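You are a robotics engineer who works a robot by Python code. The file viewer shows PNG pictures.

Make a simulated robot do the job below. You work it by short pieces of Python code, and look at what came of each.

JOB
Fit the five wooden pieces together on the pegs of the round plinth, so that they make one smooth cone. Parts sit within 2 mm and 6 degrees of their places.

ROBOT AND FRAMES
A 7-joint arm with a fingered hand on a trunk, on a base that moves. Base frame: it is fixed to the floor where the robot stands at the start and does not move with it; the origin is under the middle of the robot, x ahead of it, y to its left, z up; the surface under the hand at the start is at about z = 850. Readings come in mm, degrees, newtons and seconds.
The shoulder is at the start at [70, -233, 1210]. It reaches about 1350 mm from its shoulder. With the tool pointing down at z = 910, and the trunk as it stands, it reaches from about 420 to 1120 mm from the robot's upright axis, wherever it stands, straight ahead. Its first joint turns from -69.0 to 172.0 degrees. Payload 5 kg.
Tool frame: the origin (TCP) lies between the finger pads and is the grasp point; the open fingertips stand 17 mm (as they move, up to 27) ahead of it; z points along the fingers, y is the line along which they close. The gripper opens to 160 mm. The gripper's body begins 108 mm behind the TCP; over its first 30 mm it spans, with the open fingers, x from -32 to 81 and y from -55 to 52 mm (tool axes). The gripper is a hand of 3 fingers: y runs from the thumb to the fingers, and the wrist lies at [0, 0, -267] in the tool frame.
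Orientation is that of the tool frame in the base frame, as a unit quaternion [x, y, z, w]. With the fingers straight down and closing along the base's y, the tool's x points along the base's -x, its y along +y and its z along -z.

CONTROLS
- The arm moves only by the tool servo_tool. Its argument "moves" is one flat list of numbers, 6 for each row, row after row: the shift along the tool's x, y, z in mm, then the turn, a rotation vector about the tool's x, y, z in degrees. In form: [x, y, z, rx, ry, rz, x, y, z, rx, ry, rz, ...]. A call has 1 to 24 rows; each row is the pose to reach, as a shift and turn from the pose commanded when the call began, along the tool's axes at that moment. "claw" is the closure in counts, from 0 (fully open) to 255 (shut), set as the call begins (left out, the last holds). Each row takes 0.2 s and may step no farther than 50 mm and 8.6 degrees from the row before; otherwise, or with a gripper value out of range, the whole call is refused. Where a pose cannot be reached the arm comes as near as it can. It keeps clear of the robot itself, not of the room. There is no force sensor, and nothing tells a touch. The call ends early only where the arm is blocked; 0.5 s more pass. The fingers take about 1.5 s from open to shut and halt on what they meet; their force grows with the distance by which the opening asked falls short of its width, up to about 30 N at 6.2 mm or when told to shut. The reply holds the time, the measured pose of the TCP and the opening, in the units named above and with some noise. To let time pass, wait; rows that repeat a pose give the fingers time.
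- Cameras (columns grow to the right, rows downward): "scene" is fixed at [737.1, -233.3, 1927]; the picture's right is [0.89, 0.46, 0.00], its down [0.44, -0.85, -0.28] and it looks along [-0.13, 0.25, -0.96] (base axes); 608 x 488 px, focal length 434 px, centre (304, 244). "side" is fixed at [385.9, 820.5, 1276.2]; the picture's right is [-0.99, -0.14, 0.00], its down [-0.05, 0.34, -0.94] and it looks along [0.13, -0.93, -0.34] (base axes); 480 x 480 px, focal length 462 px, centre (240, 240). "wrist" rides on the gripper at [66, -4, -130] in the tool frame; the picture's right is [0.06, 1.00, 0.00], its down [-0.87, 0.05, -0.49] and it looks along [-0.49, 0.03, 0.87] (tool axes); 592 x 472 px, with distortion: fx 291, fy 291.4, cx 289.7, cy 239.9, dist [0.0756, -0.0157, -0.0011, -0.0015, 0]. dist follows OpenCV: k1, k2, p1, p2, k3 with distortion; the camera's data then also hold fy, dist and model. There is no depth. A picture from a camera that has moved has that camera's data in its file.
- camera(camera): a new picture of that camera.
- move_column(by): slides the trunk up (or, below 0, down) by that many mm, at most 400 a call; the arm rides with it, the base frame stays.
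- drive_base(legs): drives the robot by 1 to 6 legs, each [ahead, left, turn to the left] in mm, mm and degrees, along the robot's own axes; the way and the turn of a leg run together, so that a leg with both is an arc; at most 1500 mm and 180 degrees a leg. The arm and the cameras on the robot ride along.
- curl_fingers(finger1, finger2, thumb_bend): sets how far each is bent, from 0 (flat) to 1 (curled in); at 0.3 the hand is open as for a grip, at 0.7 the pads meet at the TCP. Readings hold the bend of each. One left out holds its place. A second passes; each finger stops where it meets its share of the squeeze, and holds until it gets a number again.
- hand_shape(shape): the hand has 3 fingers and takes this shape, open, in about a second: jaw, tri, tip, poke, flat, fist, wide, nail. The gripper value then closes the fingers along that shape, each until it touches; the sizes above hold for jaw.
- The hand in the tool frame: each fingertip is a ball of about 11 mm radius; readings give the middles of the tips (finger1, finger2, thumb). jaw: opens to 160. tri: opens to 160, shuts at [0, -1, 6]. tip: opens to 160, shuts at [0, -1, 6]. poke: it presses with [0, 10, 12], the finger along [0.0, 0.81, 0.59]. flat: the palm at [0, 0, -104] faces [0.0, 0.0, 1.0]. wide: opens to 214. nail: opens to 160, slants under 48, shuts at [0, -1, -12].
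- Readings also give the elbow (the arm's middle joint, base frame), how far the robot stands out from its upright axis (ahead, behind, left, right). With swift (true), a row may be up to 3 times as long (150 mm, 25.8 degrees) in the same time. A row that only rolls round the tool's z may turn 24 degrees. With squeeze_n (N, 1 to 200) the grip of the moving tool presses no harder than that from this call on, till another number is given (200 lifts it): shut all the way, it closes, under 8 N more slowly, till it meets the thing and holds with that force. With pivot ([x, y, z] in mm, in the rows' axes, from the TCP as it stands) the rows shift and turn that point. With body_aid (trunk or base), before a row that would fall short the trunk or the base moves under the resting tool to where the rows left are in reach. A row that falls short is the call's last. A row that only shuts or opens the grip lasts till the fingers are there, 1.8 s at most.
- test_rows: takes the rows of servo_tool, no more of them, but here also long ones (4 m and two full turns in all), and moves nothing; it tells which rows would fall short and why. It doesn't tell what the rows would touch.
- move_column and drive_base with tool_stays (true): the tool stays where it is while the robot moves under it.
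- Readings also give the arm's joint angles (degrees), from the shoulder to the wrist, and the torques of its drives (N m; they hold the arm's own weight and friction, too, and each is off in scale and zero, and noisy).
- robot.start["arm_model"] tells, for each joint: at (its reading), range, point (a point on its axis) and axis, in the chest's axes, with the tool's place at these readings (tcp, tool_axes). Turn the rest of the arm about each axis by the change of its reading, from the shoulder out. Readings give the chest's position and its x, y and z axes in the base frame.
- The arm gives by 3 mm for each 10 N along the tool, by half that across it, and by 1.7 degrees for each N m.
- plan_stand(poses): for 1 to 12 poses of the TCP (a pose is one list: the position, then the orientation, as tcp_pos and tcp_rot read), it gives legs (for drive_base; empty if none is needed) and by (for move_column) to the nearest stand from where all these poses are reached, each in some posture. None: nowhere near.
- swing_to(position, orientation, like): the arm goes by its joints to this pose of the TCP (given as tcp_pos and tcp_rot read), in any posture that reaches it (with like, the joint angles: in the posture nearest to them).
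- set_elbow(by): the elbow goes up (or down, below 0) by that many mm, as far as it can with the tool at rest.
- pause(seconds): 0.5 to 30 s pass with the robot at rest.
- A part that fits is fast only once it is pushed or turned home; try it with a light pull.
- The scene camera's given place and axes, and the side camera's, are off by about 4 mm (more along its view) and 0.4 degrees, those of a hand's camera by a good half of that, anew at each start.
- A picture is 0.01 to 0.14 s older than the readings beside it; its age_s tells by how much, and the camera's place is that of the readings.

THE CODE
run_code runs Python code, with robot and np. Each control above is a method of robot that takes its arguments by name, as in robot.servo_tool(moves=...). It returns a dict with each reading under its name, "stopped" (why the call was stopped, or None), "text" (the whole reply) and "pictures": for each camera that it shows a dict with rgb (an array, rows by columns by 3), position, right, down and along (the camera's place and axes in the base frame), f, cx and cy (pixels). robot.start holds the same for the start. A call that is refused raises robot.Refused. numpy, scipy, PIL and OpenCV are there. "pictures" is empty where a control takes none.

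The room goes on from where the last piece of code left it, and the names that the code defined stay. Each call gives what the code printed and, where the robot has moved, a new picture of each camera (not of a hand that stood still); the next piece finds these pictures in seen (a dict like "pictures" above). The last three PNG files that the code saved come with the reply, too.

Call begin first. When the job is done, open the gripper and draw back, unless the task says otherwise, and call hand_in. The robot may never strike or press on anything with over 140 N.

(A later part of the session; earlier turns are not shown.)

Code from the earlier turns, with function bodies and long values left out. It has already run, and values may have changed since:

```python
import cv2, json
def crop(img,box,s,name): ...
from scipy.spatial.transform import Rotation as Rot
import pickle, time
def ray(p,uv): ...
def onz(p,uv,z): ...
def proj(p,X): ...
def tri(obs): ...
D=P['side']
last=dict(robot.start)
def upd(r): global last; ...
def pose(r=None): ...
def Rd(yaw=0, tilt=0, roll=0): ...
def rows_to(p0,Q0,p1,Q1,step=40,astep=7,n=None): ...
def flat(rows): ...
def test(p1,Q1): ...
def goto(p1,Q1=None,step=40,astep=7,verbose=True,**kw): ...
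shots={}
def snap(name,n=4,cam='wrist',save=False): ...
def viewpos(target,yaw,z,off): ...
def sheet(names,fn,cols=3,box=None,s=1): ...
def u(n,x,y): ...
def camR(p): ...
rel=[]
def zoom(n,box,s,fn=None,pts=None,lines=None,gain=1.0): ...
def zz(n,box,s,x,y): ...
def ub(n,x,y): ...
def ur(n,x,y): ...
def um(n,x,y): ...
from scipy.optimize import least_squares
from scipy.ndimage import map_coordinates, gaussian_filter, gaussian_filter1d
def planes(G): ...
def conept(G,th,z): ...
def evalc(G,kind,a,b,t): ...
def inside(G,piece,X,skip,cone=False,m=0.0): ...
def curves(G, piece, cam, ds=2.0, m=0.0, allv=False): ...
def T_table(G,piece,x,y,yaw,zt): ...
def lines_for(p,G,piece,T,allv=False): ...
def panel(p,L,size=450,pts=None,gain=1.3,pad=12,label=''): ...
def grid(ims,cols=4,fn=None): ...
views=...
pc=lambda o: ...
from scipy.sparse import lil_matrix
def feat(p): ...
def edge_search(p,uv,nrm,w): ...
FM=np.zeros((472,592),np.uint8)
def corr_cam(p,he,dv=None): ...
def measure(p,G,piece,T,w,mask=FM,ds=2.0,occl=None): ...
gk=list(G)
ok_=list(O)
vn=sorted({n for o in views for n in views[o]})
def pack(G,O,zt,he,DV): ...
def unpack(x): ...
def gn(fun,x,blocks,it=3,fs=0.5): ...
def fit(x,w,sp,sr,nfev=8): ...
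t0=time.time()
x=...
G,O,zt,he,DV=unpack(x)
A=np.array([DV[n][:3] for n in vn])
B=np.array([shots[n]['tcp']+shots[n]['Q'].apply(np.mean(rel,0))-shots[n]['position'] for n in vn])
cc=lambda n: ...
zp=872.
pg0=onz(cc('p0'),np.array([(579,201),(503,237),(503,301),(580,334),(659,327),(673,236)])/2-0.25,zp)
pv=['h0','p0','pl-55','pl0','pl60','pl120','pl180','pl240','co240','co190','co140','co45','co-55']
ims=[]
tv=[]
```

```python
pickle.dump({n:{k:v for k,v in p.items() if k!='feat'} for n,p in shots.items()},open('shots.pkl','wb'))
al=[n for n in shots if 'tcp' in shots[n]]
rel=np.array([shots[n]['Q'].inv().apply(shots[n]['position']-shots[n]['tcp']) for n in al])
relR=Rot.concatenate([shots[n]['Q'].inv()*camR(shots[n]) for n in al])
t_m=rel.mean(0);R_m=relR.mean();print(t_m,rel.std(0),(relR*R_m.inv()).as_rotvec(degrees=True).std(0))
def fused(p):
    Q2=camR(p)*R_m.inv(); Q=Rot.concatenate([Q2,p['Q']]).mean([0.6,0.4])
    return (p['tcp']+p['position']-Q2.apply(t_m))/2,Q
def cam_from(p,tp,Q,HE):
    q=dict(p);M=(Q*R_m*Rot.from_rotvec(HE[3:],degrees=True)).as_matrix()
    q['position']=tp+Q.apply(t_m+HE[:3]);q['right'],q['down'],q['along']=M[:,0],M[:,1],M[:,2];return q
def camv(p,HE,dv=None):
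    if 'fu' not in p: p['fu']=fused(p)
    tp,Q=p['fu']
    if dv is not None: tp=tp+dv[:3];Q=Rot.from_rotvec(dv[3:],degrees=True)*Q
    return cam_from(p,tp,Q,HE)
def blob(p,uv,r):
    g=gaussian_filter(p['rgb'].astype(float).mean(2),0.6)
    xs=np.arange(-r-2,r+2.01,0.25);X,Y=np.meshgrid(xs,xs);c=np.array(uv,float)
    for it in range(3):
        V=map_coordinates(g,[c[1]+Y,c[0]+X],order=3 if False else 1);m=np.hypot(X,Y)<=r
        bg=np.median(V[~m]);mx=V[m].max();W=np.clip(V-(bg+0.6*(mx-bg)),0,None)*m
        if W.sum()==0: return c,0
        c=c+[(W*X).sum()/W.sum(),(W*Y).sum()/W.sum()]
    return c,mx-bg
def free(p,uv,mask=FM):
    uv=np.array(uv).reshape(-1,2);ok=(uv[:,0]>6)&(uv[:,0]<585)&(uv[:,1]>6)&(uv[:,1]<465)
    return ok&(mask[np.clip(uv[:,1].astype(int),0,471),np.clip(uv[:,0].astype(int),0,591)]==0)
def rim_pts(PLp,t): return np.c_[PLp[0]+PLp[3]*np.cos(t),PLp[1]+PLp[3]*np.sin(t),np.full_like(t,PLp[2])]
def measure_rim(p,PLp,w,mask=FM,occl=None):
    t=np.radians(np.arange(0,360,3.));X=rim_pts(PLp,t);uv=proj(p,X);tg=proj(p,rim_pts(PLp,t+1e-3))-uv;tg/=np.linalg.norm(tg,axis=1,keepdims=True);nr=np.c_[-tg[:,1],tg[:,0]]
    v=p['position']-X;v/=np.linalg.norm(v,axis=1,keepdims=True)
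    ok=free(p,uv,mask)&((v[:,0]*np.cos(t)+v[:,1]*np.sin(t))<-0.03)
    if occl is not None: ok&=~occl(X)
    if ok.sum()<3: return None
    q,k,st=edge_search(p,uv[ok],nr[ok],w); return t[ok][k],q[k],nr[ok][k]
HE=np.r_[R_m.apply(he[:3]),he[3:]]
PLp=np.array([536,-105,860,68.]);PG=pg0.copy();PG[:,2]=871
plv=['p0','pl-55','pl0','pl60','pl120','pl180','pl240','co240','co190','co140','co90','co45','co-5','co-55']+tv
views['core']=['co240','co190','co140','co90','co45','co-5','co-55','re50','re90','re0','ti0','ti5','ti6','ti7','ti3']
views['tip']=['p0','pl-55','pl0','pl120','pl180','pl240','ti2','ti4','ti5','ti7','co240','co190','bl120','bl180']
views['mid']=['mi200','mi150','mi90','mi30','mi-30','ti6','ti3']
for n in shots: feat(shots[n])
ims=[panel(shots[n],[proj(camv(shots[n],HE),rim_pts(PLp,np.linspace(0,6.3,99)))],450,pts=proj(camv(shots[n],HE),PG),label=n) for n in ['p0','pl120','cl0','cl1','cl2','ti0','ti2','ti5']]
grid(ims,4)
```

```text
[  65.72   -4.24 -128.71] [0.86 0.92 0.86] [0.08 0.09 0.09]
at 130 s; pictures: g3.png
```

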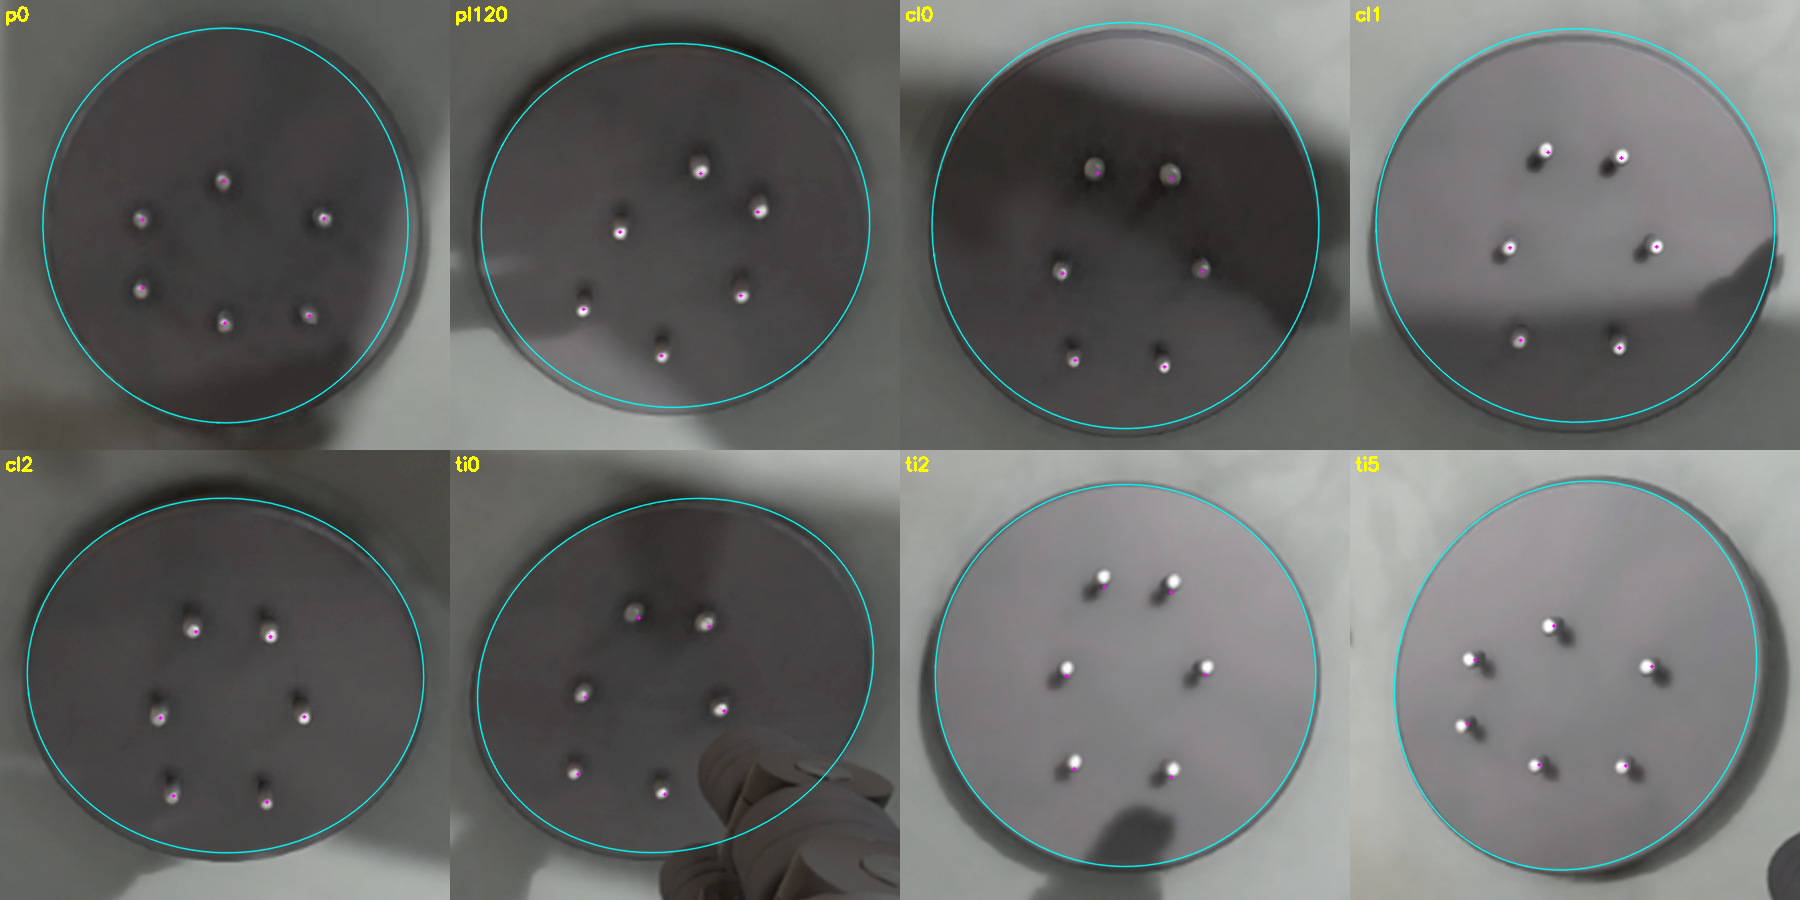

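```python
from scipy.optimize._numdiff import approx_derivative,group_columns
def rob(e,c): return np.sign(e)*c*np.sqrt(np.log1p((e/c)**2))
vn=sorted({n for o in views for n in views[o]}|set(plv))
St=dict(G=np.array([G[k] for k in gk]),O=np.ravel([O[o] for o in ok_]),zt=np.array([zt]),HE=HE.copy(),PL=np.array([537,-103.7,860,69.]),PG=PG[:,:2].ravel(),zp=np.array([871.]),DV=np.zeros(6*len(vn)))
def upk(x):
    d={};i=0
    for k,v in St.items(): d[k]=x[i:i+len(v)];i+=len(v)
    d['G']=dict(zip(gk,d['G']));d['O']=dict(zip(ok_,d['O'].reshape(-1,3)));d['DV']=dict(zip(vn,d['DV'].reshape(-1,6)))
    d['PG']=np.c_[d['PG'].reshape(-1,2),np.full(6,d['zp'][0])];d['zt']=d['zt'][0]
    return d
def fit2(x,w,nfev=5,sp=0.45,sr=0.05):
    d=upk(x);M=[];C={n:camv(shots[n],d['HE'],d['DV'][n]) for n in vn}
    for o in views:
        for n in views[o]:
            ms=measure(C[n],d['G'],pc(o),T_table(d['G'],pc(o),*d['O'][o],d['zt']),w,ds=3.0)
            if ms: M.append(('piece',n,o,ms,sum(len(m[3]) for m in ms)))
    for n in plv:
        m=measure_rim(C[n],d['PL'],w)
        if m is not None and len(m[0]): M.append(('rim',n,None,m,len(m[0])))
        uv=proj(C[n],d['PG']);idx=[];q=[]
        for i in np.where(free(C[n],uv))[0]:
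            dist=np.linalg.norm(d['PG'][i]-C[n]['position']);c,st=blob(C[n],uv[i],max(3,w))
            if st>25: idx.append(i);q.append(c)
        if idx: M.append(('peg',n,None,(idx,np.array(q)),2*len(idx)))
    x0=x.copy();c=max(0.4,w/5)
    def res(x):
        d=upk(x);G=d['G'];r=[];C={n:camv(shots[n],d['HE'],d['DV'][n]) for n in vn};Ts={o:T_table(G,pc(o),*d['O'][o],d['zt']) for o in ok_}
        for kind,n,o,ms,k in M:
            if kind=='piece':
                Rr,t=Ts[o];X=np.vstack([evalc(G,k_,a,b,tt) for k_,a,b,tt,q,nr in ms]);q=np.vstack([m[4] for m in ms]);nr=np.vstack([m[5] for m in ms])
                r.append(rob(((proj(C[n],Rr.apply(X)+t)-q)*nr).sum(1),c)/0.7)
            elif kind=='rim': r.append(rob(((proj(C[n],rim_pts(d['PL'],ms[0]))-ms[1])*ms[2]).sum(1),c)/0.9)
            else: r.append(rob((proj(C[n],d['PG'][ms[0]])-ms[1]).ravel(),c)/0.4)
        r.append(np.ravel([d['DV'][n]/np.r_[[sp]*3,[sr]*3] for n in vn])); r.append(d['HE']/[3,3,3,.4,.4,.4]); r.append((x-x0)*0.01); r.append([d['O']['tip'][2]])
        return np.concatenate(r)
    nr_=len(res(x));Sp=np.zeros((nr_,len(x)),bool);i=0;ng=len(x)-6*len(vn)
    Sp[:,:ng]=1
    for kind,n,o,ms,k in M:
        j=ng+6*vn.index(n);Sp[i:i+k,j:j+6]=1;i+=k
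    for j in range(6*len(vn)): Sp[i+j,ng+j]=1
    i+=6*len(vn)+6
    for j in range(len(x)): Sp[i+j,j]=1
    from scipy.sparse import csr_matrix
    Sp=csr_matrix(Sp.astype(int));grp=group_columns(Sp)
    jac=lambda x:approx_derivative(res,x,method='2-point',abs_step=1e-4,sparsity=(Sp,grp)).toarray()
    s=least_squares(res,x,jac=jac,x_scale='jac',max_nfev=nfev)
    print('w',w,'n',nr_,'rms',np.sqrt(np.mean(s.fun**2))*0.7)
    return s,M
x=np.concatenate(list(St.values()));t0=time.time()
for w in (5,3,2):
    s,M=fit2(x,w);x=s.x
d=upk(x);sd=upk(np.sqrt(np.diag(np.linalg.inv(s.jac.T@s.jac))))
print(time.time()-t0)
for k in ['G','O','zt','HE','PL','PG']: print(k,d[k] if k!='G' else {a:round(float(v),3) for a,v in d[k].items()})
print('sd',sd['zt'],sd['HE'],sd['PL'],sd['G']['R'])
print(np.array(list(d['DV'].values())).std(0))
```

```text
w 5 n 8898 rms 0.4530571408791847
w 3 n 8870 rms 0.32969120744089897
w 2 n 8818 rms 0.268842268396687
92.4348955154419
G {'R': 50.025, 'H': 186.716, 'db': 25.38, 'sb': 0.005, 'pr': 179.471, 'dr': 13.93, 'sr': 0.264, 'pg': 0.476, 'zg': 81.757, 'sg': 0.314, 'zy': 123.376}
O {'core': array([734.48, -91.27, -12.69]), 'core0': array([682.38, -95.27, -11.57]), 'red': array([875.1 , -52.18, -39.64]), 'blue': array([ 662.06, -373.83,   -2.86]), 'mid': array([485.7 , 256.2 , -92.29]), 'tip': array([ 499.46, -229.91,   -0.  ])}
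zt 849.5303174223388
HE [ 3.57 -0.09 -3.99  0.02  0.01  0.  ]
PL [ 535.98 -101.34  863.2    69.86]
PG [[ 509.54 -107.51  875.38]
 [ 523.22 -135.62  875.38]
 [ 547.2  -135.91  875.38]
 [ 557.47 -103.99  875.38]
 [ 552.79  -71.98  875.38]
 [ 518.88  -71.56  875.38]]
sd 0.41398005226317225 [0.13 0.14 0.4  0.02 0.03 0.03] [0.11 0.11 0.42 0.07] 0.04260302193858223
[0.32 0.44 0.33 0.01 0.02 0.02]
at 130 s; pictures: none, as the robot has not moved
```

```python
G=d['G'];O=d['O'];zt=d['zt'];HE=d['HE'];PLp=d['PL'];PG=d['PG'];DV=d['DV']
pickle.dump(d,open('fit.pkl','wb'))
cv_=lambda n:camv(shots[n],HE,DV.get(n))
print('wall',onz(cv_('re90'),[(113,5),(180,380)],850),onz(cv_('re0'),[(170,265),(420,279)],850))
print('sticks',tri([(cv_('bl-55'),ub('bl-55',174,519)[1]),(cv_('bl60'),ub('bl60',1222,62)[1]),(cv_('bl180'),(445,217))]))
print('car blue',tri([(cv_('bl-55'),ub('bl-55',103,183)[1]),(cv_('bl0'),ub('bl0',912,116)[1]),(cv_('bl180'),ub('bl180',841,1094)[1])]))
print('car top',tri([(cv_('bl0'),ub('bl0',932,12)[1]),(cv_('bl120'),ub('bl120',500,1131)[1]),(cv_('bl180'),(267,381))]))
goto([520,150,1100],Rd(90),verbose=False)
goto([480,450,1100],Rd(90))
def grip(c,**kw):
    r=upd(robot.servo_tool(moves=[0]*6,claw=c,**kw)); print('claw',c,'w',r['grip_width'],r['bend'],r['fingertips']); return r
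ims=[];w_=[]
for c in [90,130,170,200,230]:
    grip(c); p=snap('tmp',2,'side'); ims.append(zoom(p,(70,0,290,330),2)); w_.append(snap(f'open{c}',2)['rgb'])
grid(ims,5);grid([cv2.resize(w,None,fx=.7,fy=.7) for w in w_],3)
```

```text
wall [[ 935.28 -192.31  850.  ]
 [ 942.46  245.16  850.  ]] [[ 937.14 -161.68  850.  ]
 [ 939.68  118.07  850.  ]]
sticks (array([ 726.08, -510.3 ,  954.24]), [array([-0.6, -0.5]), array([0.8, 1.5]), array([ 1.5, -0.4])])
car blue (array([ 601.29, -365.42,  966.92]), [array([-0.7,  0.2]), array([0.3, 0.2]), array([-0.1, -0.3])])
car top (array([ 568.36, -365.51, 1003.59]), [array([-0.5, -0.1]), array([-0.2, -0.3]), array([-0.4,  0.4])])
at [ 486.   435.6 1103. ] err [  6.  -14.4   3. ] rot err [-0.   -0.16  0.  ] j [126.7, -20.6, -92.9, 85.7, -75.4, 34.9, 20.0] w 159.9
claw 90 w 102.2 [0.44, 0.44, 0.45] [[15.0, 61.6, 6.7], [-15.5, 61.4, 6.7], [0.5, -63.9, 4.5]]
claw 130 w 78.6 [0.5, 0.5, 0.5] [[14.9, 49.2, 5.2], [-14.6, 50.6, 5.7], [-0.1, -52.1, 4.3]]
claw 170 w 52.6 [0.57, 0.57, 0.57] [[14.4, 37.1, 6.0], [-15.3, 36.6, 6.3], [0.2, -38.1, 5.1]]
claw 200 w 33.5 [0.62, 0.62, 0.61] [[14.8, 27.5, 7.1], [-14.9, 26.3, 5.8], [0.8, -28.8, 5.0]]
claw 230 w 15.4 [0.67, 0.67, 0.66] [[15.7, 16.7, 6.0], [-14.9, 16.7, 5.7], [0.1, -17.9, 4.0]]
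at 145 s; pictures: scene, wrist, side, g5.png
```

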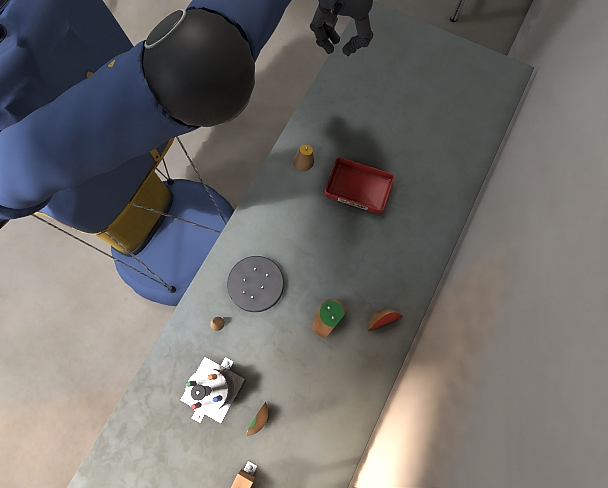

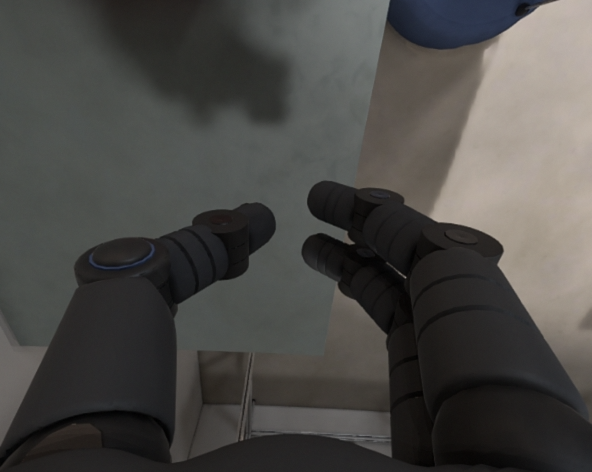

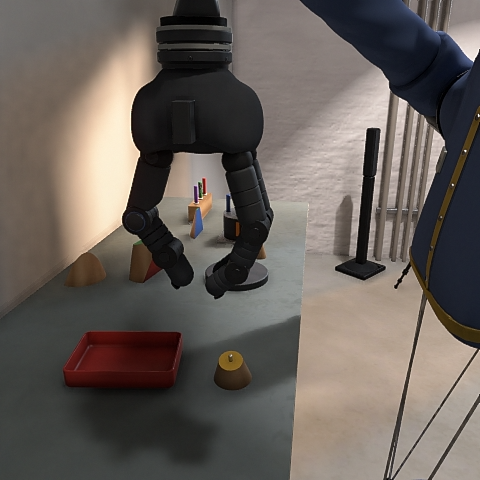

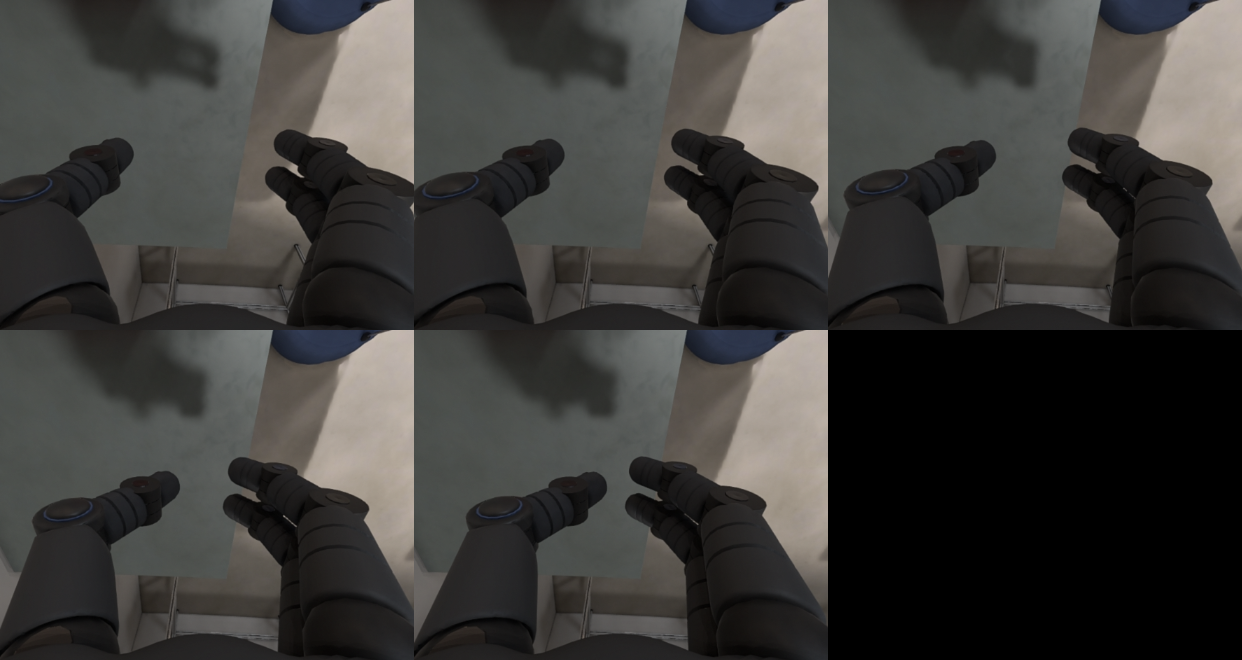

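```python
def side_prof(label):
    p=snap('tmp',3,'side'); tp,Q=pose()
    L=[]
    off=np.array([0,0,0.])
    for y in range(-100,101,20): L.append(proj(p,tp+Q.apply([[-15,y,z] for z in (-120,30)])))
    for z in range(-120,21,20): L.append(proj(p,tp+Q.apply([[-15,y,z] for y in (-100,100)])))
    tips=proj(p,tp+Q.apply(last['fingertips']))
    return zoom(p,(90,120,310,330),4,lines=L,pts=tips,gain=1.8)
a=side_prof('')
grip(185); b=side_prof('')
grid([a,b],2)
```

```text
claw 185 w 43.9 [0.59, 0.59, 0.59] [[14.9, 31.5, 6.1], [-15.3, 32.8, 5.9], [0.6, -33.8, 4.7]]
at 146 s; pictures: scene, wrist, side, g6.png
```

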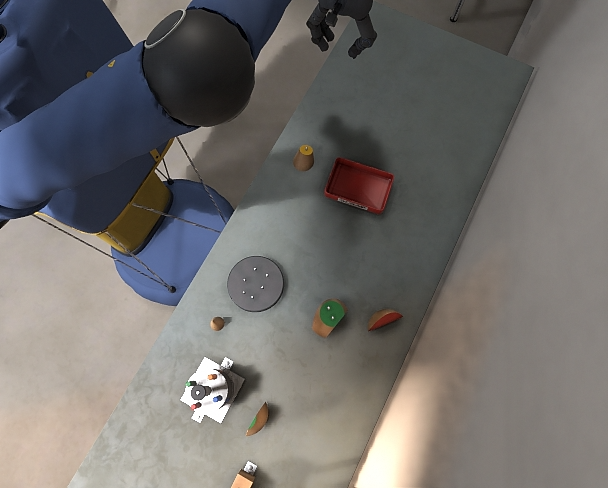

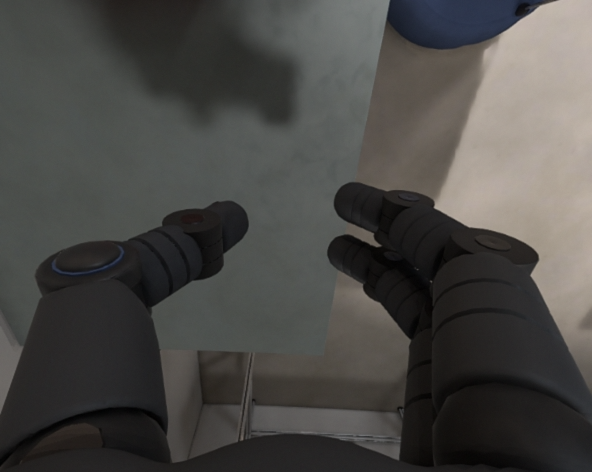

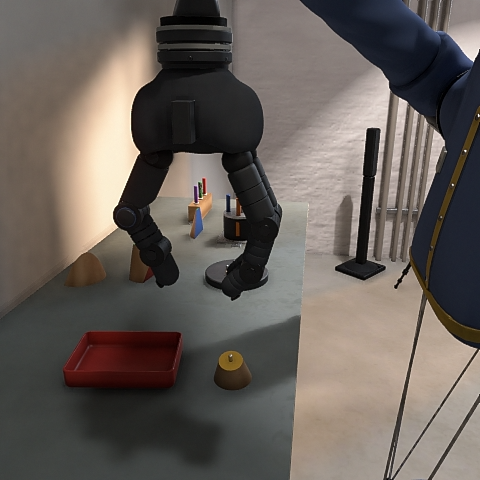

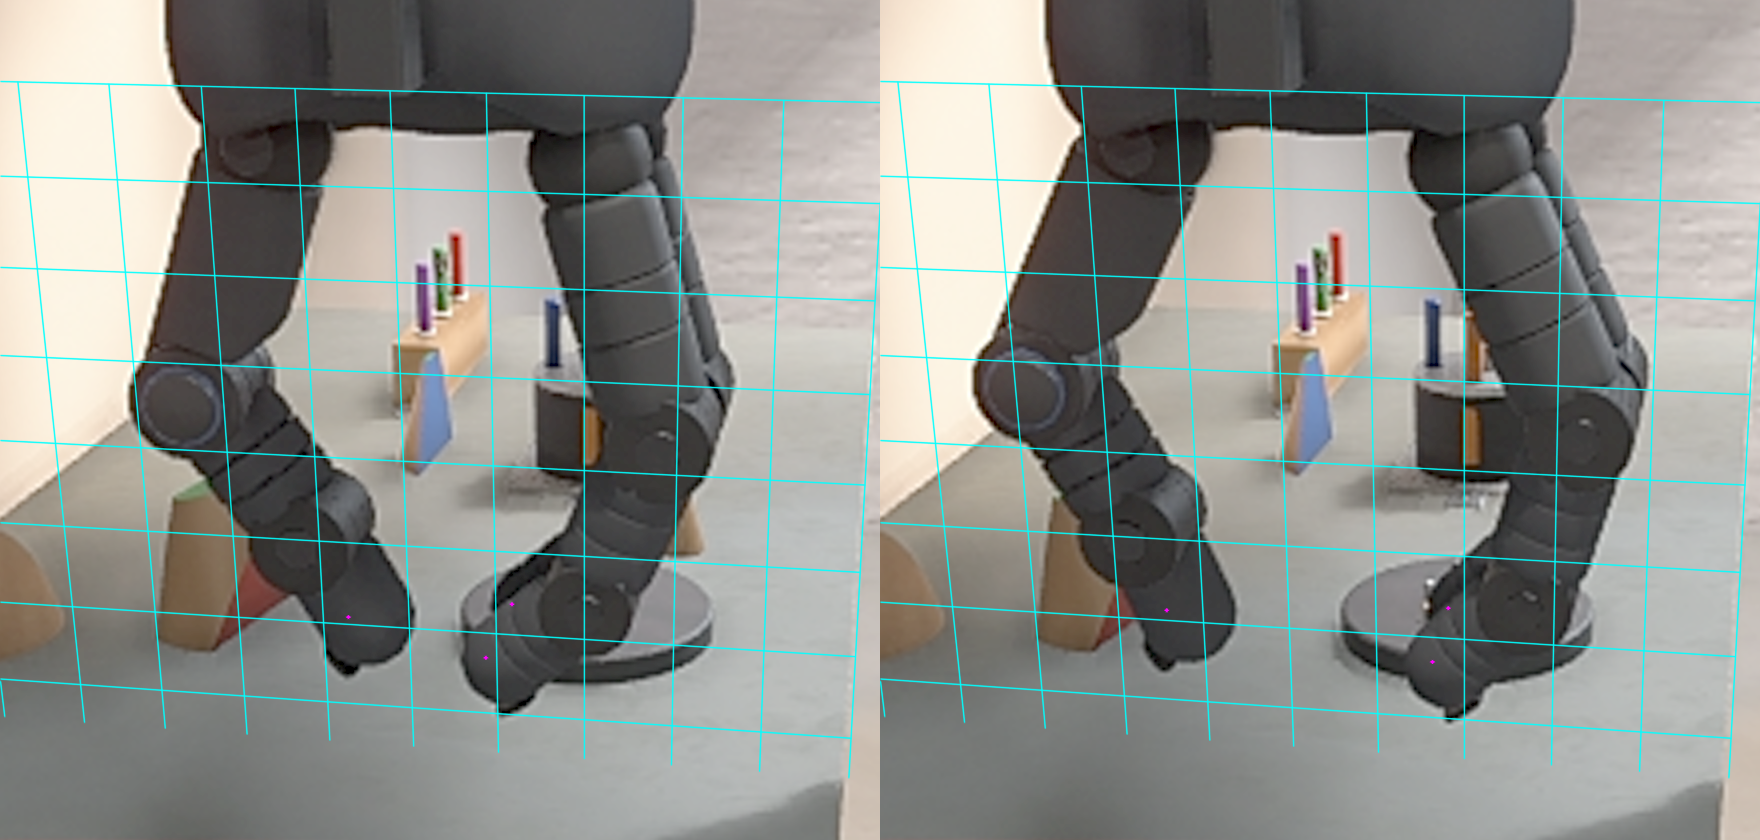

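```python
TH=np.array([(277,218),(270,205),(255,201),(235,208),(205,209),(190,218),(188,226),(160,236),(150,239),(120,236),(85,250),(74,270),(76,286),(0,455),(0,471),(175,471),(172,420),(178,340),(176,305),(200,297),(225,280),(245,276),(251,252),(270,240)],float)
FI=np.array([(306,200),(312,185),(325,179),(355,187),(385,187),(405,197),(408,205),(435,222),(470,224),(503,245),(500,270),(560,365),(591,420),(591,471),(390,471),(386,335),(360,305),(337,290),(337,281),(310,268),(300,250),(308,235),(325,233),(350,240),(345,228),(315,218)],float)
def fmask(p,dil=4):
    tips=np.array(p['tips']); m=np.zeros((472,592),np.uint8)
    if tips[0,1]>75: return FM
    for poly,dy in((TH,tips[2,1]+18.5),(FI,tips[:2,1].mean()-17)):
        q=poly.copy();q[:,0]+=dy*np.interp(q[:,1],[200,260,310,420],[1.95,2.0,2.0,0.8]);cv2.fillPoly(m,[q.round().astype(np.int32)],1)
    m[430:]=1
    return cv2.dilate(m,np.ones((2*dil+1,2*dil+1),np.uint8))
def occluder(cam,items):
    def f(Xw):
        hit=np.zeros(len(Xw),bool)
        for piece,(Rr,t) in items:
            c=Rr.inv().apply(cam-t);X=Rr.inv().apply(Xw-t);v=c-X;v/=np.linalg.norm(v,axis=1,keepdims=True)
            s=np.arange(3,220,1.5);Y=(X[:,None]+s[None,:,None]*v[:,None]).reshape(-1,3)
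            hit|=inside(G,piece,Y,[],True,m=-0.8).reshape(len(X),-1).any(1)
        return hit
    return f
def perturb(T,v,c):
    Rr,t=T;dR=Rot.from_rotvec(v[3:],degrees=True);cw=Rr.apply(c)+t
    return dR*Rr,dR.apply(t-cw)+cw+v[:3]
CEN=dict(core=[4,0,40],red=[-31,0,25],blue=[33,0,35],mid=[0,0,100],tip=[0,0,138])
W={o:T_table(G,o,*O[o],zt) for o in ['core','red','blue','mid','tip']}
def solve(ps,freeT,sig,static=(),plinth=False,ws=(6,3,2,1.5),show=True,sp=0.45,sr=0.05,held=None):
    """ps: list of shots. freeT: {piece:T world (or in the tool frame if piece==held)}; sig: {piece: 6 sigmas}"""
    keys=list(freeT);x=np.zeros(6*len(keys)+6*len(ps))
    for p in ps:
        feat(p)
        if 'fu' not in p: p['fu']=fused(p)
    def state(x):
        out=[]
        Tf={k:perturb(freeT[k],x[6*i:6*i+6],CEN[k]) for i,k in enumerate(keys)}
        for j,p in enumerate(ps):
            dv=x[6*len(keys)+6*j:][:6];tp,Q=p['fu'];tp=tp+dv[:3];Q=Rot.from_rotvec(dv[3:],degrees=True)*Q
            Ts={k:W[k] for k in static}
            for k in keys: Ts[k]=(Q*Tf[k][0],tp+Q.apply(Tf[k][1])) if k==held else Tf[k]
            out.append((cam_from(p,tp,Q,HE),Ts,tp,Q))
        return Tf,out
    for w in ws:
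        Tf,out=state(x);M=[]
        for j,(C,Ts,tp,Q) in enumerate(out):
            mk=fmask(ps[j]);allT={**W,**Ts}
            for k in Ts:
                ms=measure(C,G,k,Ts[k],w,mask=mk,ds=1.5,occl=occluder(C['position'],[(a,b) for a,b in allT.items() if a!=k]))
                if ms: M.append(('piece',j,k,(np.vstack([evalc(G,*m[:4]) for m in ms]),np.vstack([m[4] for m in ms]),np.vstack([m[5] for m in ms]))))
            if plinth:
                oc=occluder(C['position'],list(allT.items()))
                m=measure_rim(C,PLp,min(w,3),mk,oc)
                if m is not None and len(m[0]): M.append(('rim',j,None,(rim_pts(PLp,m[0]),m[1],m[2])))
                uv=proj(C,PG);ok=free(C,uv,mk)
                for o in [(0,0,0),(4,0,0),(-4,0,0),(0,4,0),(0,-4,0)]: ok&=~oc(PG+o)
                for k,(Rr,t) in allT.items(): ok&=~inside(G,k,Rr.inv().apply(PG-t),[],True,m=-1)
                q=[(i,)+blob(C,uv[i],3) for i in np.where(ok)[0]];q=[a for a in q if a[2]>25]
                if q: M.append(('peg',j,None,(PG[[a[0] for a in q]],np.array([a[1] for a in q]),None)))
        c=max(0.35,w/5)
        def res(x,raw=False):
            Tf,out=state(x);r=[]
            for kind,j,k,(X,q,nr) in M:
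                C,Ts=out[j][:2]
                if kind=='piece': e=((proj(C,Ts[k][0].apply(X)+Ts[k][1])-q)*nr).sum(1);s=0.8
                elif kind=='rim': e=((proj(C,X)-q)*nr).sum(1);s=0.8
                else: e=(proj(C,X)-q).ravel();s=0.4
                r.append(e if raw else rob(e,c)/s)
            if raw: return r
            r.append(x/np.r_[np.ravel([sig[k] for k in keys]),np.tile([sp]*3+[sr]*3,len(ps))]);return np.concatenate(r)
        s=least_squares(res,x,diff_step=None,x_scale=1.0,max_nfev=12,jac=lambda x:approx_derivative(res,x,method='2-point',abs_step=1e-4));x=s.x
    Tf,out=state(x);sd=np.sqrt(np.diag(np.linalg.inv(s.jac.T@s.jac)))
    if show:
        print(' fit:',[(m[0] if m[2] is None else m[2],len(e),round(float(np.median(np.abs(e))),2)) for m,e in zip(M,res(x,True))])
        for i,k in enumerate(keys): print(' ',k,'d',x[6*i:6*i+6],'sd',sd[6*i:6*i+6])
        print('  dv',x[6*len(keys):].reshape(-1,6)[-1])
    global lastsolve; lastsolve=(ps,out,M,plinth)
    return Tf,out
def overlay(size=800,keys=None,lines=True):
    ps,out,M,plinth=lastsolve;ims=[]
    for j,(C,Ts,tp,Q) in enumerate(out):
        L=[l for k in (keys or Ts) for l in lines_for(C,G,k,Ts[k])]
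        if plinth and not keys: L.append(proj(C,rim_pts(PLp,np.linspace(0,6.3,99))))
        pts=[m[3][1] for m in M if m[1]==j]
        ims.append(panel(C,L,size,pts=np.vstack(pts) if pts else None,gain=1.4))
    return ims
def describe(T):
    Rr,t=T;z=Rr.apply([0,0,1]);xx=Rr.apply([1,0,0])
    return f'origin {t} yaw {np.degrees(np.arctan2(xx[1],xx[0])):.2f} lean {np.degrees(z[:2])}'
TABLE_SIG=[8,8,0.05,0.03,0.03,5]
def grasp_pose(piece,c,dyaw,dz=5.7):
    Rr,t=W[piece];Q=Rr*Rd(dyaw);return Rr.apply(c)+t-Q.apply([0,-0.5,dz]),Q
gp,gQ=grasp_pose('red',[-30.8,0,36],90)
print(gp,gQ.as_euler('zyx',degrees=True),gQ.apply([0,1,0]))
goto([560,200,1080],Rd(70),verbose=False)
goto([800,-10,1040],gQ,verbose=False)
goto(gp+[0,0,70],gQ)
p=snap('r1')
Tf,out=solve([p],{'red':W['red']},{'red':TABLE_SIG},static=['core'])
print(describe(W['red']),describe(Tf['red']))
grid(overlay(keys=['red']),1)
```

```text
[851.   -32.21 891.23] [129.64   0.   180.  ] [-0.77  0.64  0.  ]
at [850.5 -32.9 961. ] err [-0.5  -0.69 -0.23] rot err [-0.05 -0.15 -0.2 ] j [118.3, 14.5, -123.4, 87.6, -65.5, 27.8, 21.2] w 44.2
 fit: [('core', 166, 0.3), ('red', 265, 0.17)]
  red d [-0.27  0.11  0.   -0.01 -0.01  0.03] sd [0.19 0.16 0.05 0.03 0.03 0.18]
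  dv [ 0.02  0.2   0.17  0.06  0.02 -0.02]
origin [875.1  -52.18 849.53] yaw -39.64 lean [0. 0.] origin [874.84 -52.06 849.54] yaw -39.61 lean [-0.01  0.01]
at 152 s; pictures: scene, wrist, side, g7.png
```

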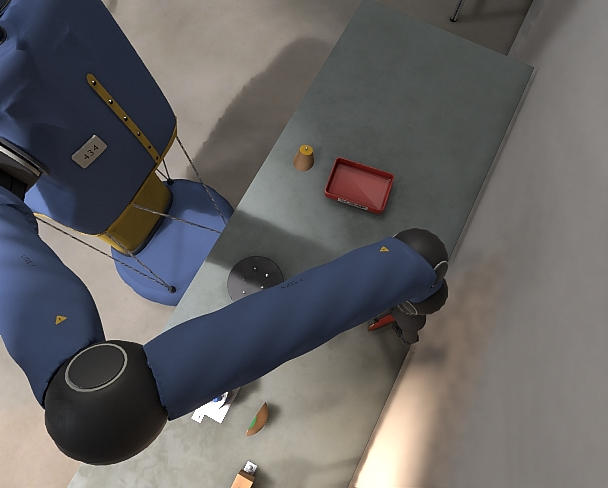

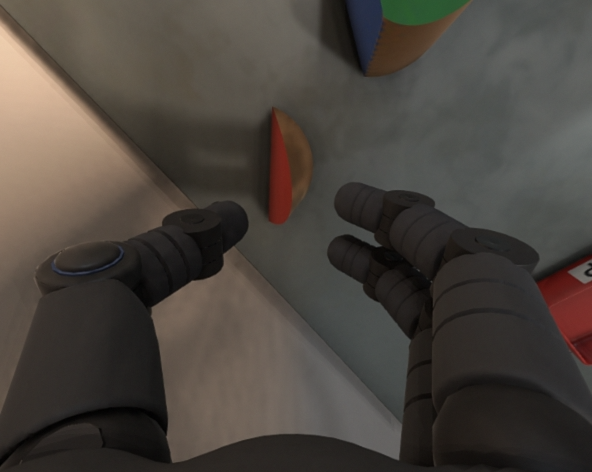

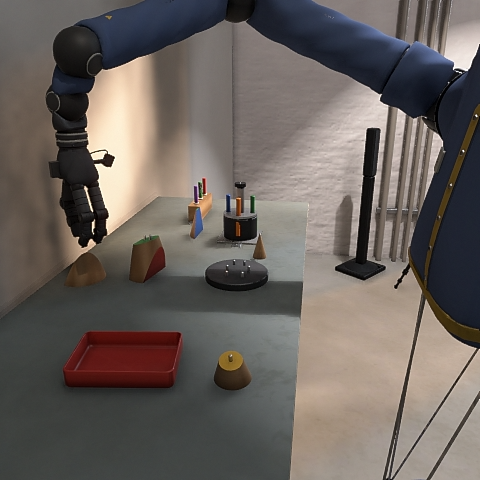

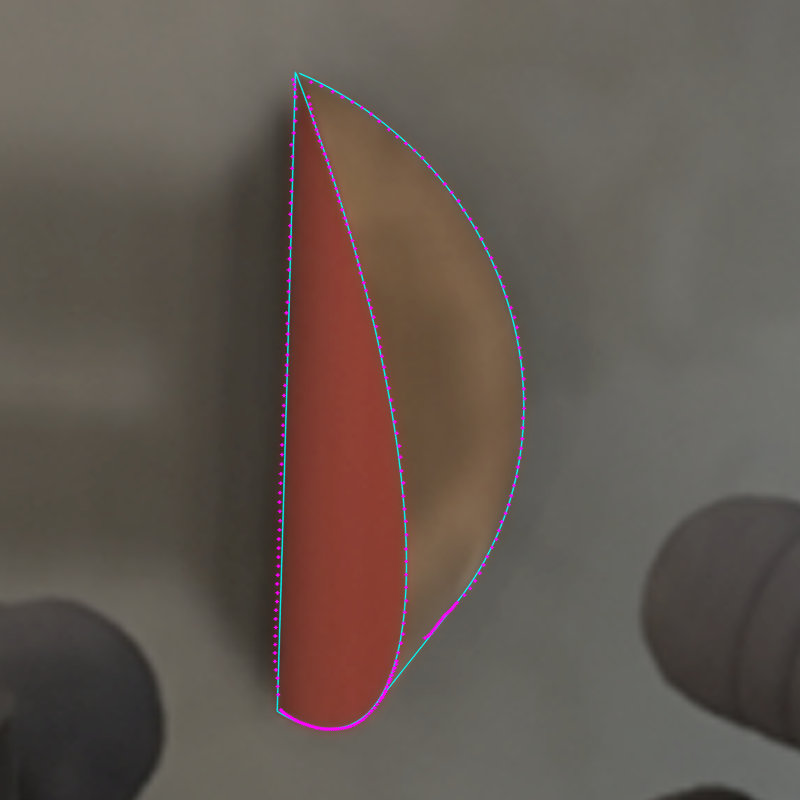

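```python
G={k:float(v) for k,v in G.items()}
G.update(pr=180.,pg=0.,sb=0.,db=25.2)
Tf,out=solve([shots[n] for n in ['re-55','re0','re50','re90','r1']],{'red':W['red']},{'red':TABLE_SIG});W.update(Tf);print(describe(W['red']))
Tf,out=solve([shots[n] for n in ['co240','co190','co140','co90','co45','co-5','co-55','re50','re90']],{'core':W['core']},{'core':TABLE_SIG},ws=(2,1.5));W.update(Tf);print(describe(W['core']))
def rel_move(dp=(0,0,0),drv=(0,0,0),n=None,step=10,Q=None,pivot=None,**kw):
    # shift (base axes) and turn (base rotvec, deg) from the commanded pose
    Q=Q or pose()[1]
    v=np.r_[Q.inv().apply(np.array(dp,float)),Q.inv().apply(np.array(drv,float))]
    n=n or int(max(1,np.ceil(np.linalg.norm(v[:3])/step),np.ceil(np.linalg.norm(v[3:])/3)))
    if pivot is not None: kw['pivot']=[float(a) for a in pivot]
    return upd(robot.servo_tool(moves=flat([v*k/n for k in range(1,n+1)]),**kw))
def move_from(tp,Q,tp1,Q1,**kw): return rel_move(tp1-tp,(Q1*Q.inv()).as_rotvec(degrees=True),Q=Q,**kw)
gp,gQ=grasp_pose('red',[-30.8,0,36],90)
Tf,out=solve([shots['r1']],{},{},static=['red']);tp,Q=out[0][2:]
move_from(tp,Q,gp,gQ,step=12)
p=snap('r2');Tf,out=solve([p],{},{},static=['red'],sp=1);tp,Q=out[0][2:]
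print('err',tp-gp,(Q*gQ.inv()).as_rotvec(degrees=True),'tool',Q.inv().apply(tp-gp))
```

```text
fit: [('red', 201, 0.17), ('red', 193, 0.22), ('red', 269, 0.13), ('red', 259, 0.15), ('red', 264, 0.18)]
  red d [ 0.13  0.43  0.01 -0.01  0.   -0.53] sd [0.22 0.23 0.05 0.03 0.03 0.09]
  dv [ 0.23  0.36  0.06  0.03  0.02 -0.  ]
origin [875.05 -51.97 849.55] yaw -40.17 lean [0.   0.01]
 fit: [('core', 276, 0.2), ('core', 411, 0.23), ('core', 372, 0.24), ('core', 267, 0.25), ('core', 213, 0.14), ('core', 417, 0.26), ('core', 419, 0.18), ('core', 401, 0.17), ('core', 405, 0.22)]
  core d [-0.09  0.35  0.03 -0.03 -0.03 -0.14] sd [0.16 0.16 0.05 0.02 0.02 0.06]
  dv [-0.57 -0.59 -0.41 -0.01  0.04  0.01]
origin [734.42 -90.94 849.55] yaw -12.83 lean [-0.03  0.03]
 fit: [('red', 264, 0.18)]
  dv [ 0.23  0.36  0.06  0.03  0.02 -0.  ]
 fit: [('red', 269, 0.21)]
  dv [-0.29 -0.68  0.7   0.02  0.02 -0.01]
err [ 0.81 -0.58 -0.59] [ 0.05 -0.05  0.23] tool [-0.08 -0.99  0.59]
at 155 s; pictures: scene, wrist, side
```

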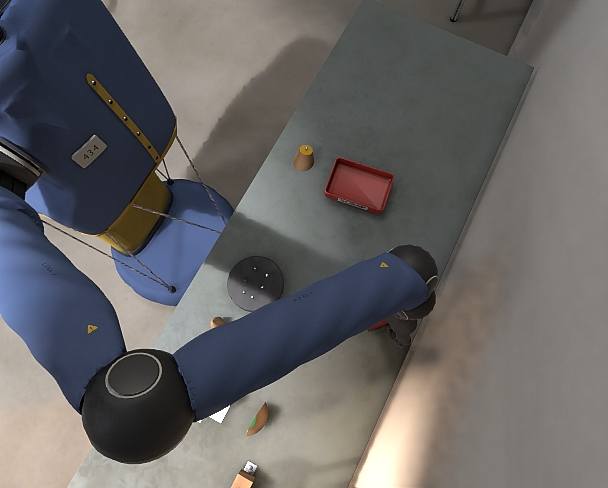

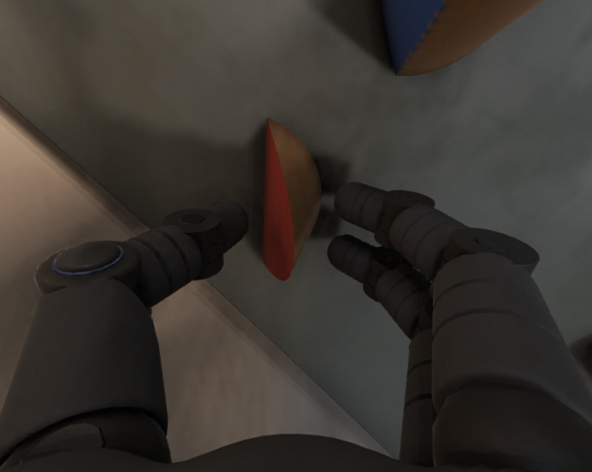

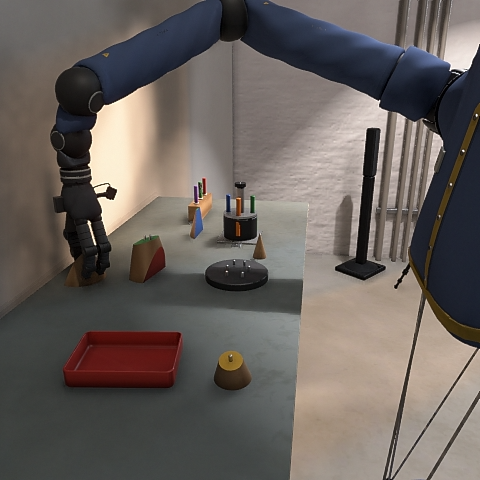

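```python
def inhand(T,tp,Q): return Q.inv()*T[0],Q.inv().apply(T[1]-tp)
HAND_SIG=[3,3,3,4,4,4]
move_from(tp,Q,gp,gQ)
p=snap('r3');Tf,out=solve([p],{},{},static=['red'],sp=1);tp,Q=out[0][2:]
print('err',tp-gp,(Q*gQ.inv()).as_rotvec(degrees=True),'tool',Q.inv().apply(tp-gp))
Hd=inhand(W['red'],tp,Q)
grip(255,squeeze_n=6)
p=snap('r4');Tf,out=solve([p],{'red':Hd},{'red':HAND_SIG},held='red')
print(describe(out[0][1]['red']))
grid(overlay(keys=['red']),1)
```

```text
fit: [('red', 269, 0.24)]
  dv [-0.05 -0.75  0.6   0.02  0.03 -0.01]
err [ 0.45 -1.08 -0.02] [ 0.09 -0.02 -0.28] tool [ 0.53 -1.05  0.02]
claw 255 w 13.0 [0.66, 0.66, 0.68] [[15.1, 18.9, 6.2], [-15.2, 19.9, 6.1], [0.5, -16.5, 5.4]]
 fit: [('red', 200, 0.14)]
  red d [ 0.1   0.84 -0.01  0.57 -0.26  1.48] sd [0.24 0.07 0.35 0.12 0.32 0.17]
  dv [ 0.  0.  0. -0.  0. -0.]
origin [874.17 -51.47 849.47] yaw -41.64 lean [-0.61  0.2 ]
at 158 s; pictures: scene, wrist, side, g8.png
```

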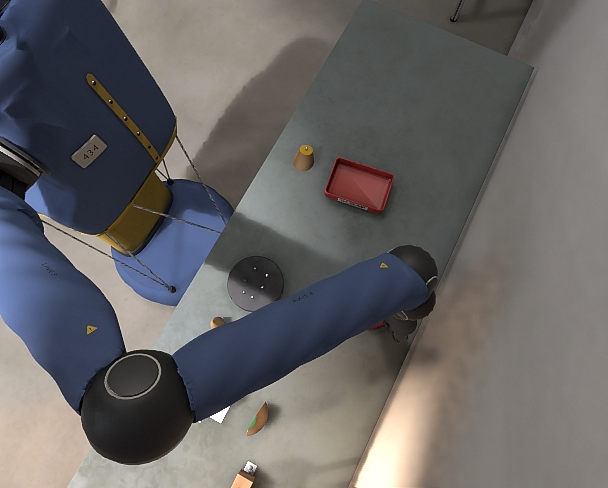

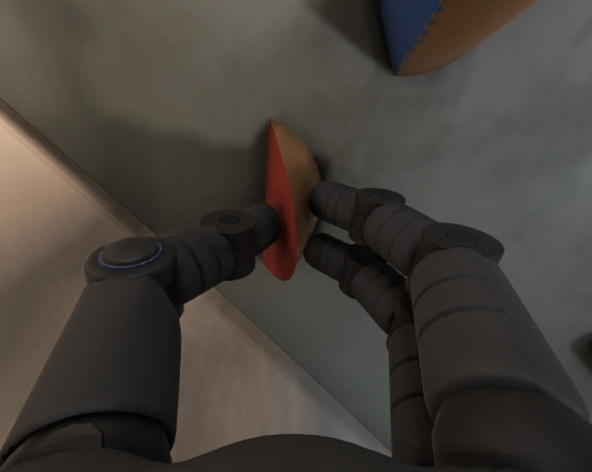

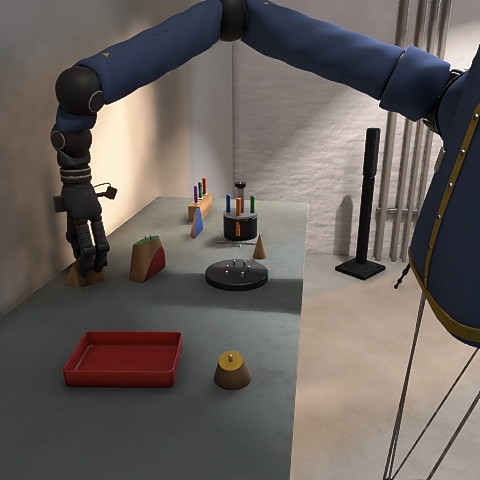

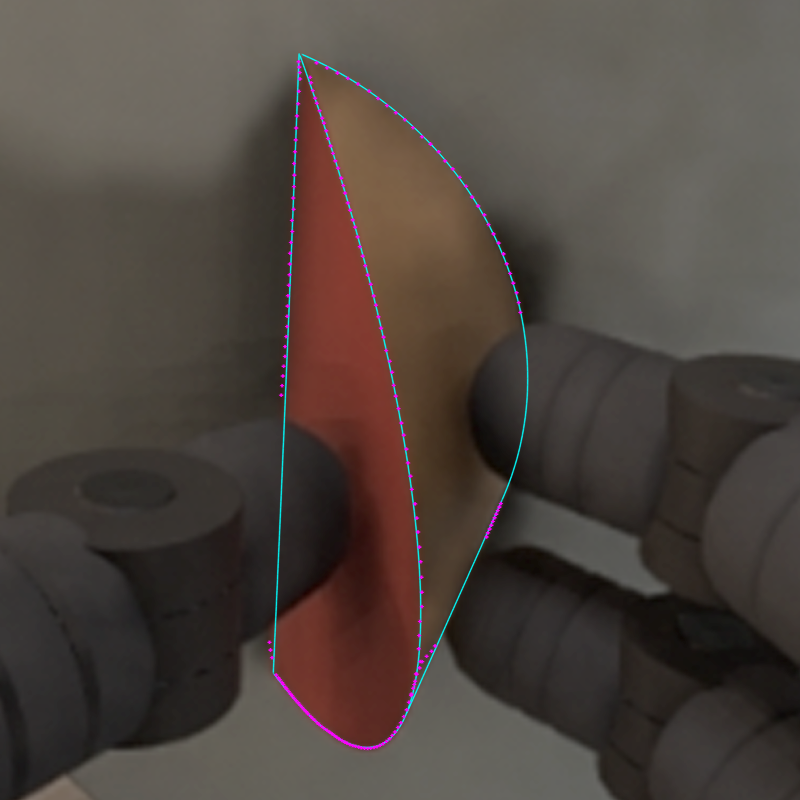

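```python
Hd=Tf['red']
grip(255,squeeze_n=10)
rel_move([0,0,24],step=8)
p=snap('r5');Tf,out=solve([p],{'red':Hd},{'red':HAND_SIG},held='red');Hd=Tf['red']
print(describe(out[0][1]['red']),last['grip_width'])
rel_move([-20,0,130],step=25)
p=snap('r6');Tf,out=solve([p],{'red':Hd},{'red':HAND_SIG},held='red');Hd=Tf['red']
print(describe(out[0][1]['red']),last['grip_width'])
# where to show the underside to the side camera
tgt=D['position']+D['along']*300
print(tgt)
for yaw,tilt in [(90,-60),(90,-75),(60,-60),(120,-60)]:
    Qs=Rd(yaw,tilt);print(yaw,tilt,Qs.apply([0,0,1]),test([500,520,1170],Qs)[:260])
```

```text
claw 255 w 12.8 [0.66, 0.67, 0.68] [[15.1, 17.8, 5.6], [-15.0, 17.9, 6.4], [0.5, -16.5, 5.4]]
 fit: [('red', 191, 0.14)]
  red d [-0.02 -0.57 -0.08  1.39  0.02  0.78] sd [0.25 0.07 0.36 0.13 0.34 0.19]
  dv [-0.  0.  0. -0.  0. -0.]
origin [874.31 -53.84 875.89] yaw -42.50 lean [-1.66  1.15] 12.6
 fit: [('red', 194, 0.15)]
  red d [-0.81  0.26  1.29 -1.07  0.57  0.41] sd [0.25 0.07 0.37 0.12 0.34 0.2 ]
  dv [ 0. -0. -0. -0. -0. -0.]
origin [ 853.58  -52.82 1002.92] yaw -42.85 lean [-0.44  0.93] 12.7
[ 426.22  541.53 1173.45]
90 -60 [ 0.    0.87 -0.5 ] every row is in reach
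fingertips at the last pose, as now bent (base frame): [[481.0, 519.0, 1153.0], [481.0, 534.0, 1179.0], [515.0, 525.0, 1167.0]]
90 -75 [ 0.    0.97 -0.26] every row is in reach
fingertips at the last pose, as now bent (base frame): [[481.0, 523.0, 1153.0], [481.0, 531.0, 1182.0], [515.0, 526.0, 1168.0]]
60 -60 [ 0.43  0.75 -0.5 ] every row is in reach
fingertips at the last pose, as now bent (base frame): [[483.0, 528.0, 1153.0], [490.0, 541.0, 1179.0], [515.0, 517.0, 1167.0]]
120 -60 [-0.43  0.75 -0.5 ] every row is in reach
fingertips at the last pose, as now bent (base frame): [[485.0, 510.0, 1153.0], [477.0, 523.0, 1179.0], [511.0, 533.0, 1167.0]]
at 163 s; pictures: scene, wrist, side
```

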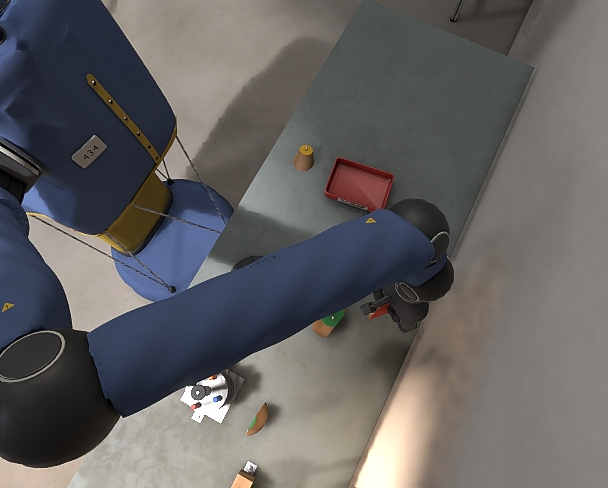

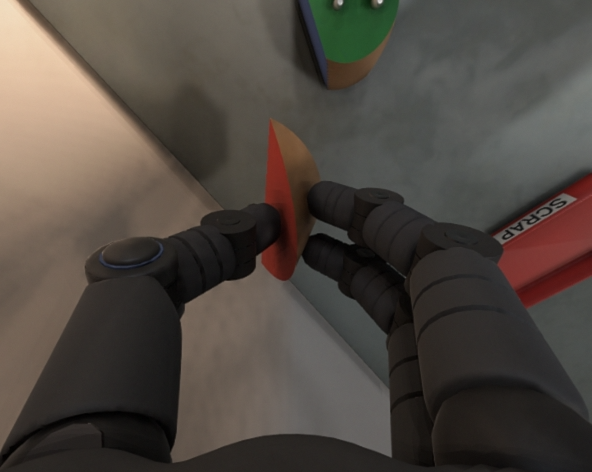

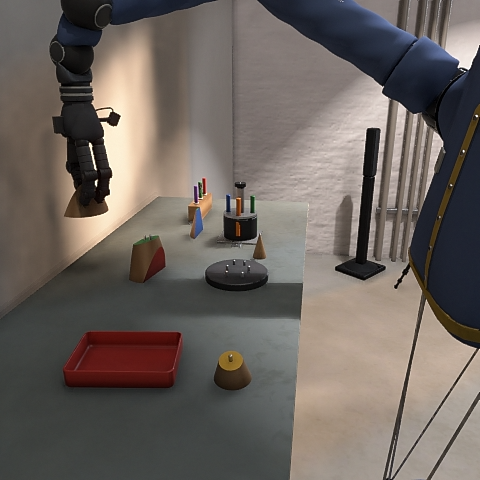

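```python
goto([650,200,1120],Rd(70,0),step=30,astep=5,verbose=False)
goto([500,500,1170],Rd(95,-78),step=25,astep=5)
ps=snap('rs_side',5,'side');p=snap('r7');Tf,out=solve([p],{'red':Hd},{'red':HAND_SIG},held='red');Hd=Tf['red']
T=out[0][1]['red']
cands=np.array([[-29.6,17,0],[-29.6,-17,0],[-34.4,12,0],[-34.4,-12,0]])
grid([panel(ps,lines_for(ps,G,'red',T),800,pts=proj(ps,T[0].apply(cands)+T[1]),gain=1.8,pad=25)],1)
```

```text
at [ 498.4  501.5 1169.6] err [-1.6  1.5 -0.4] rot err [ 0.11 -0.2   0.15] j [95.5, 6.7, -91.1, 113.8, -10.6, -10.9, 6.8] w 12.6
 fit: [('red', 188, 0.12)]
  red d [-0.84  0.14  1.76 -0.07  0.62  0.26] sd [0.25 0.08 0.38 0.13 0.36 0.2 ]
  dv [-0. -0.  0.  0. -0. -0.]
at 171 s; pictures: scene, wrist, side, g9.png
```

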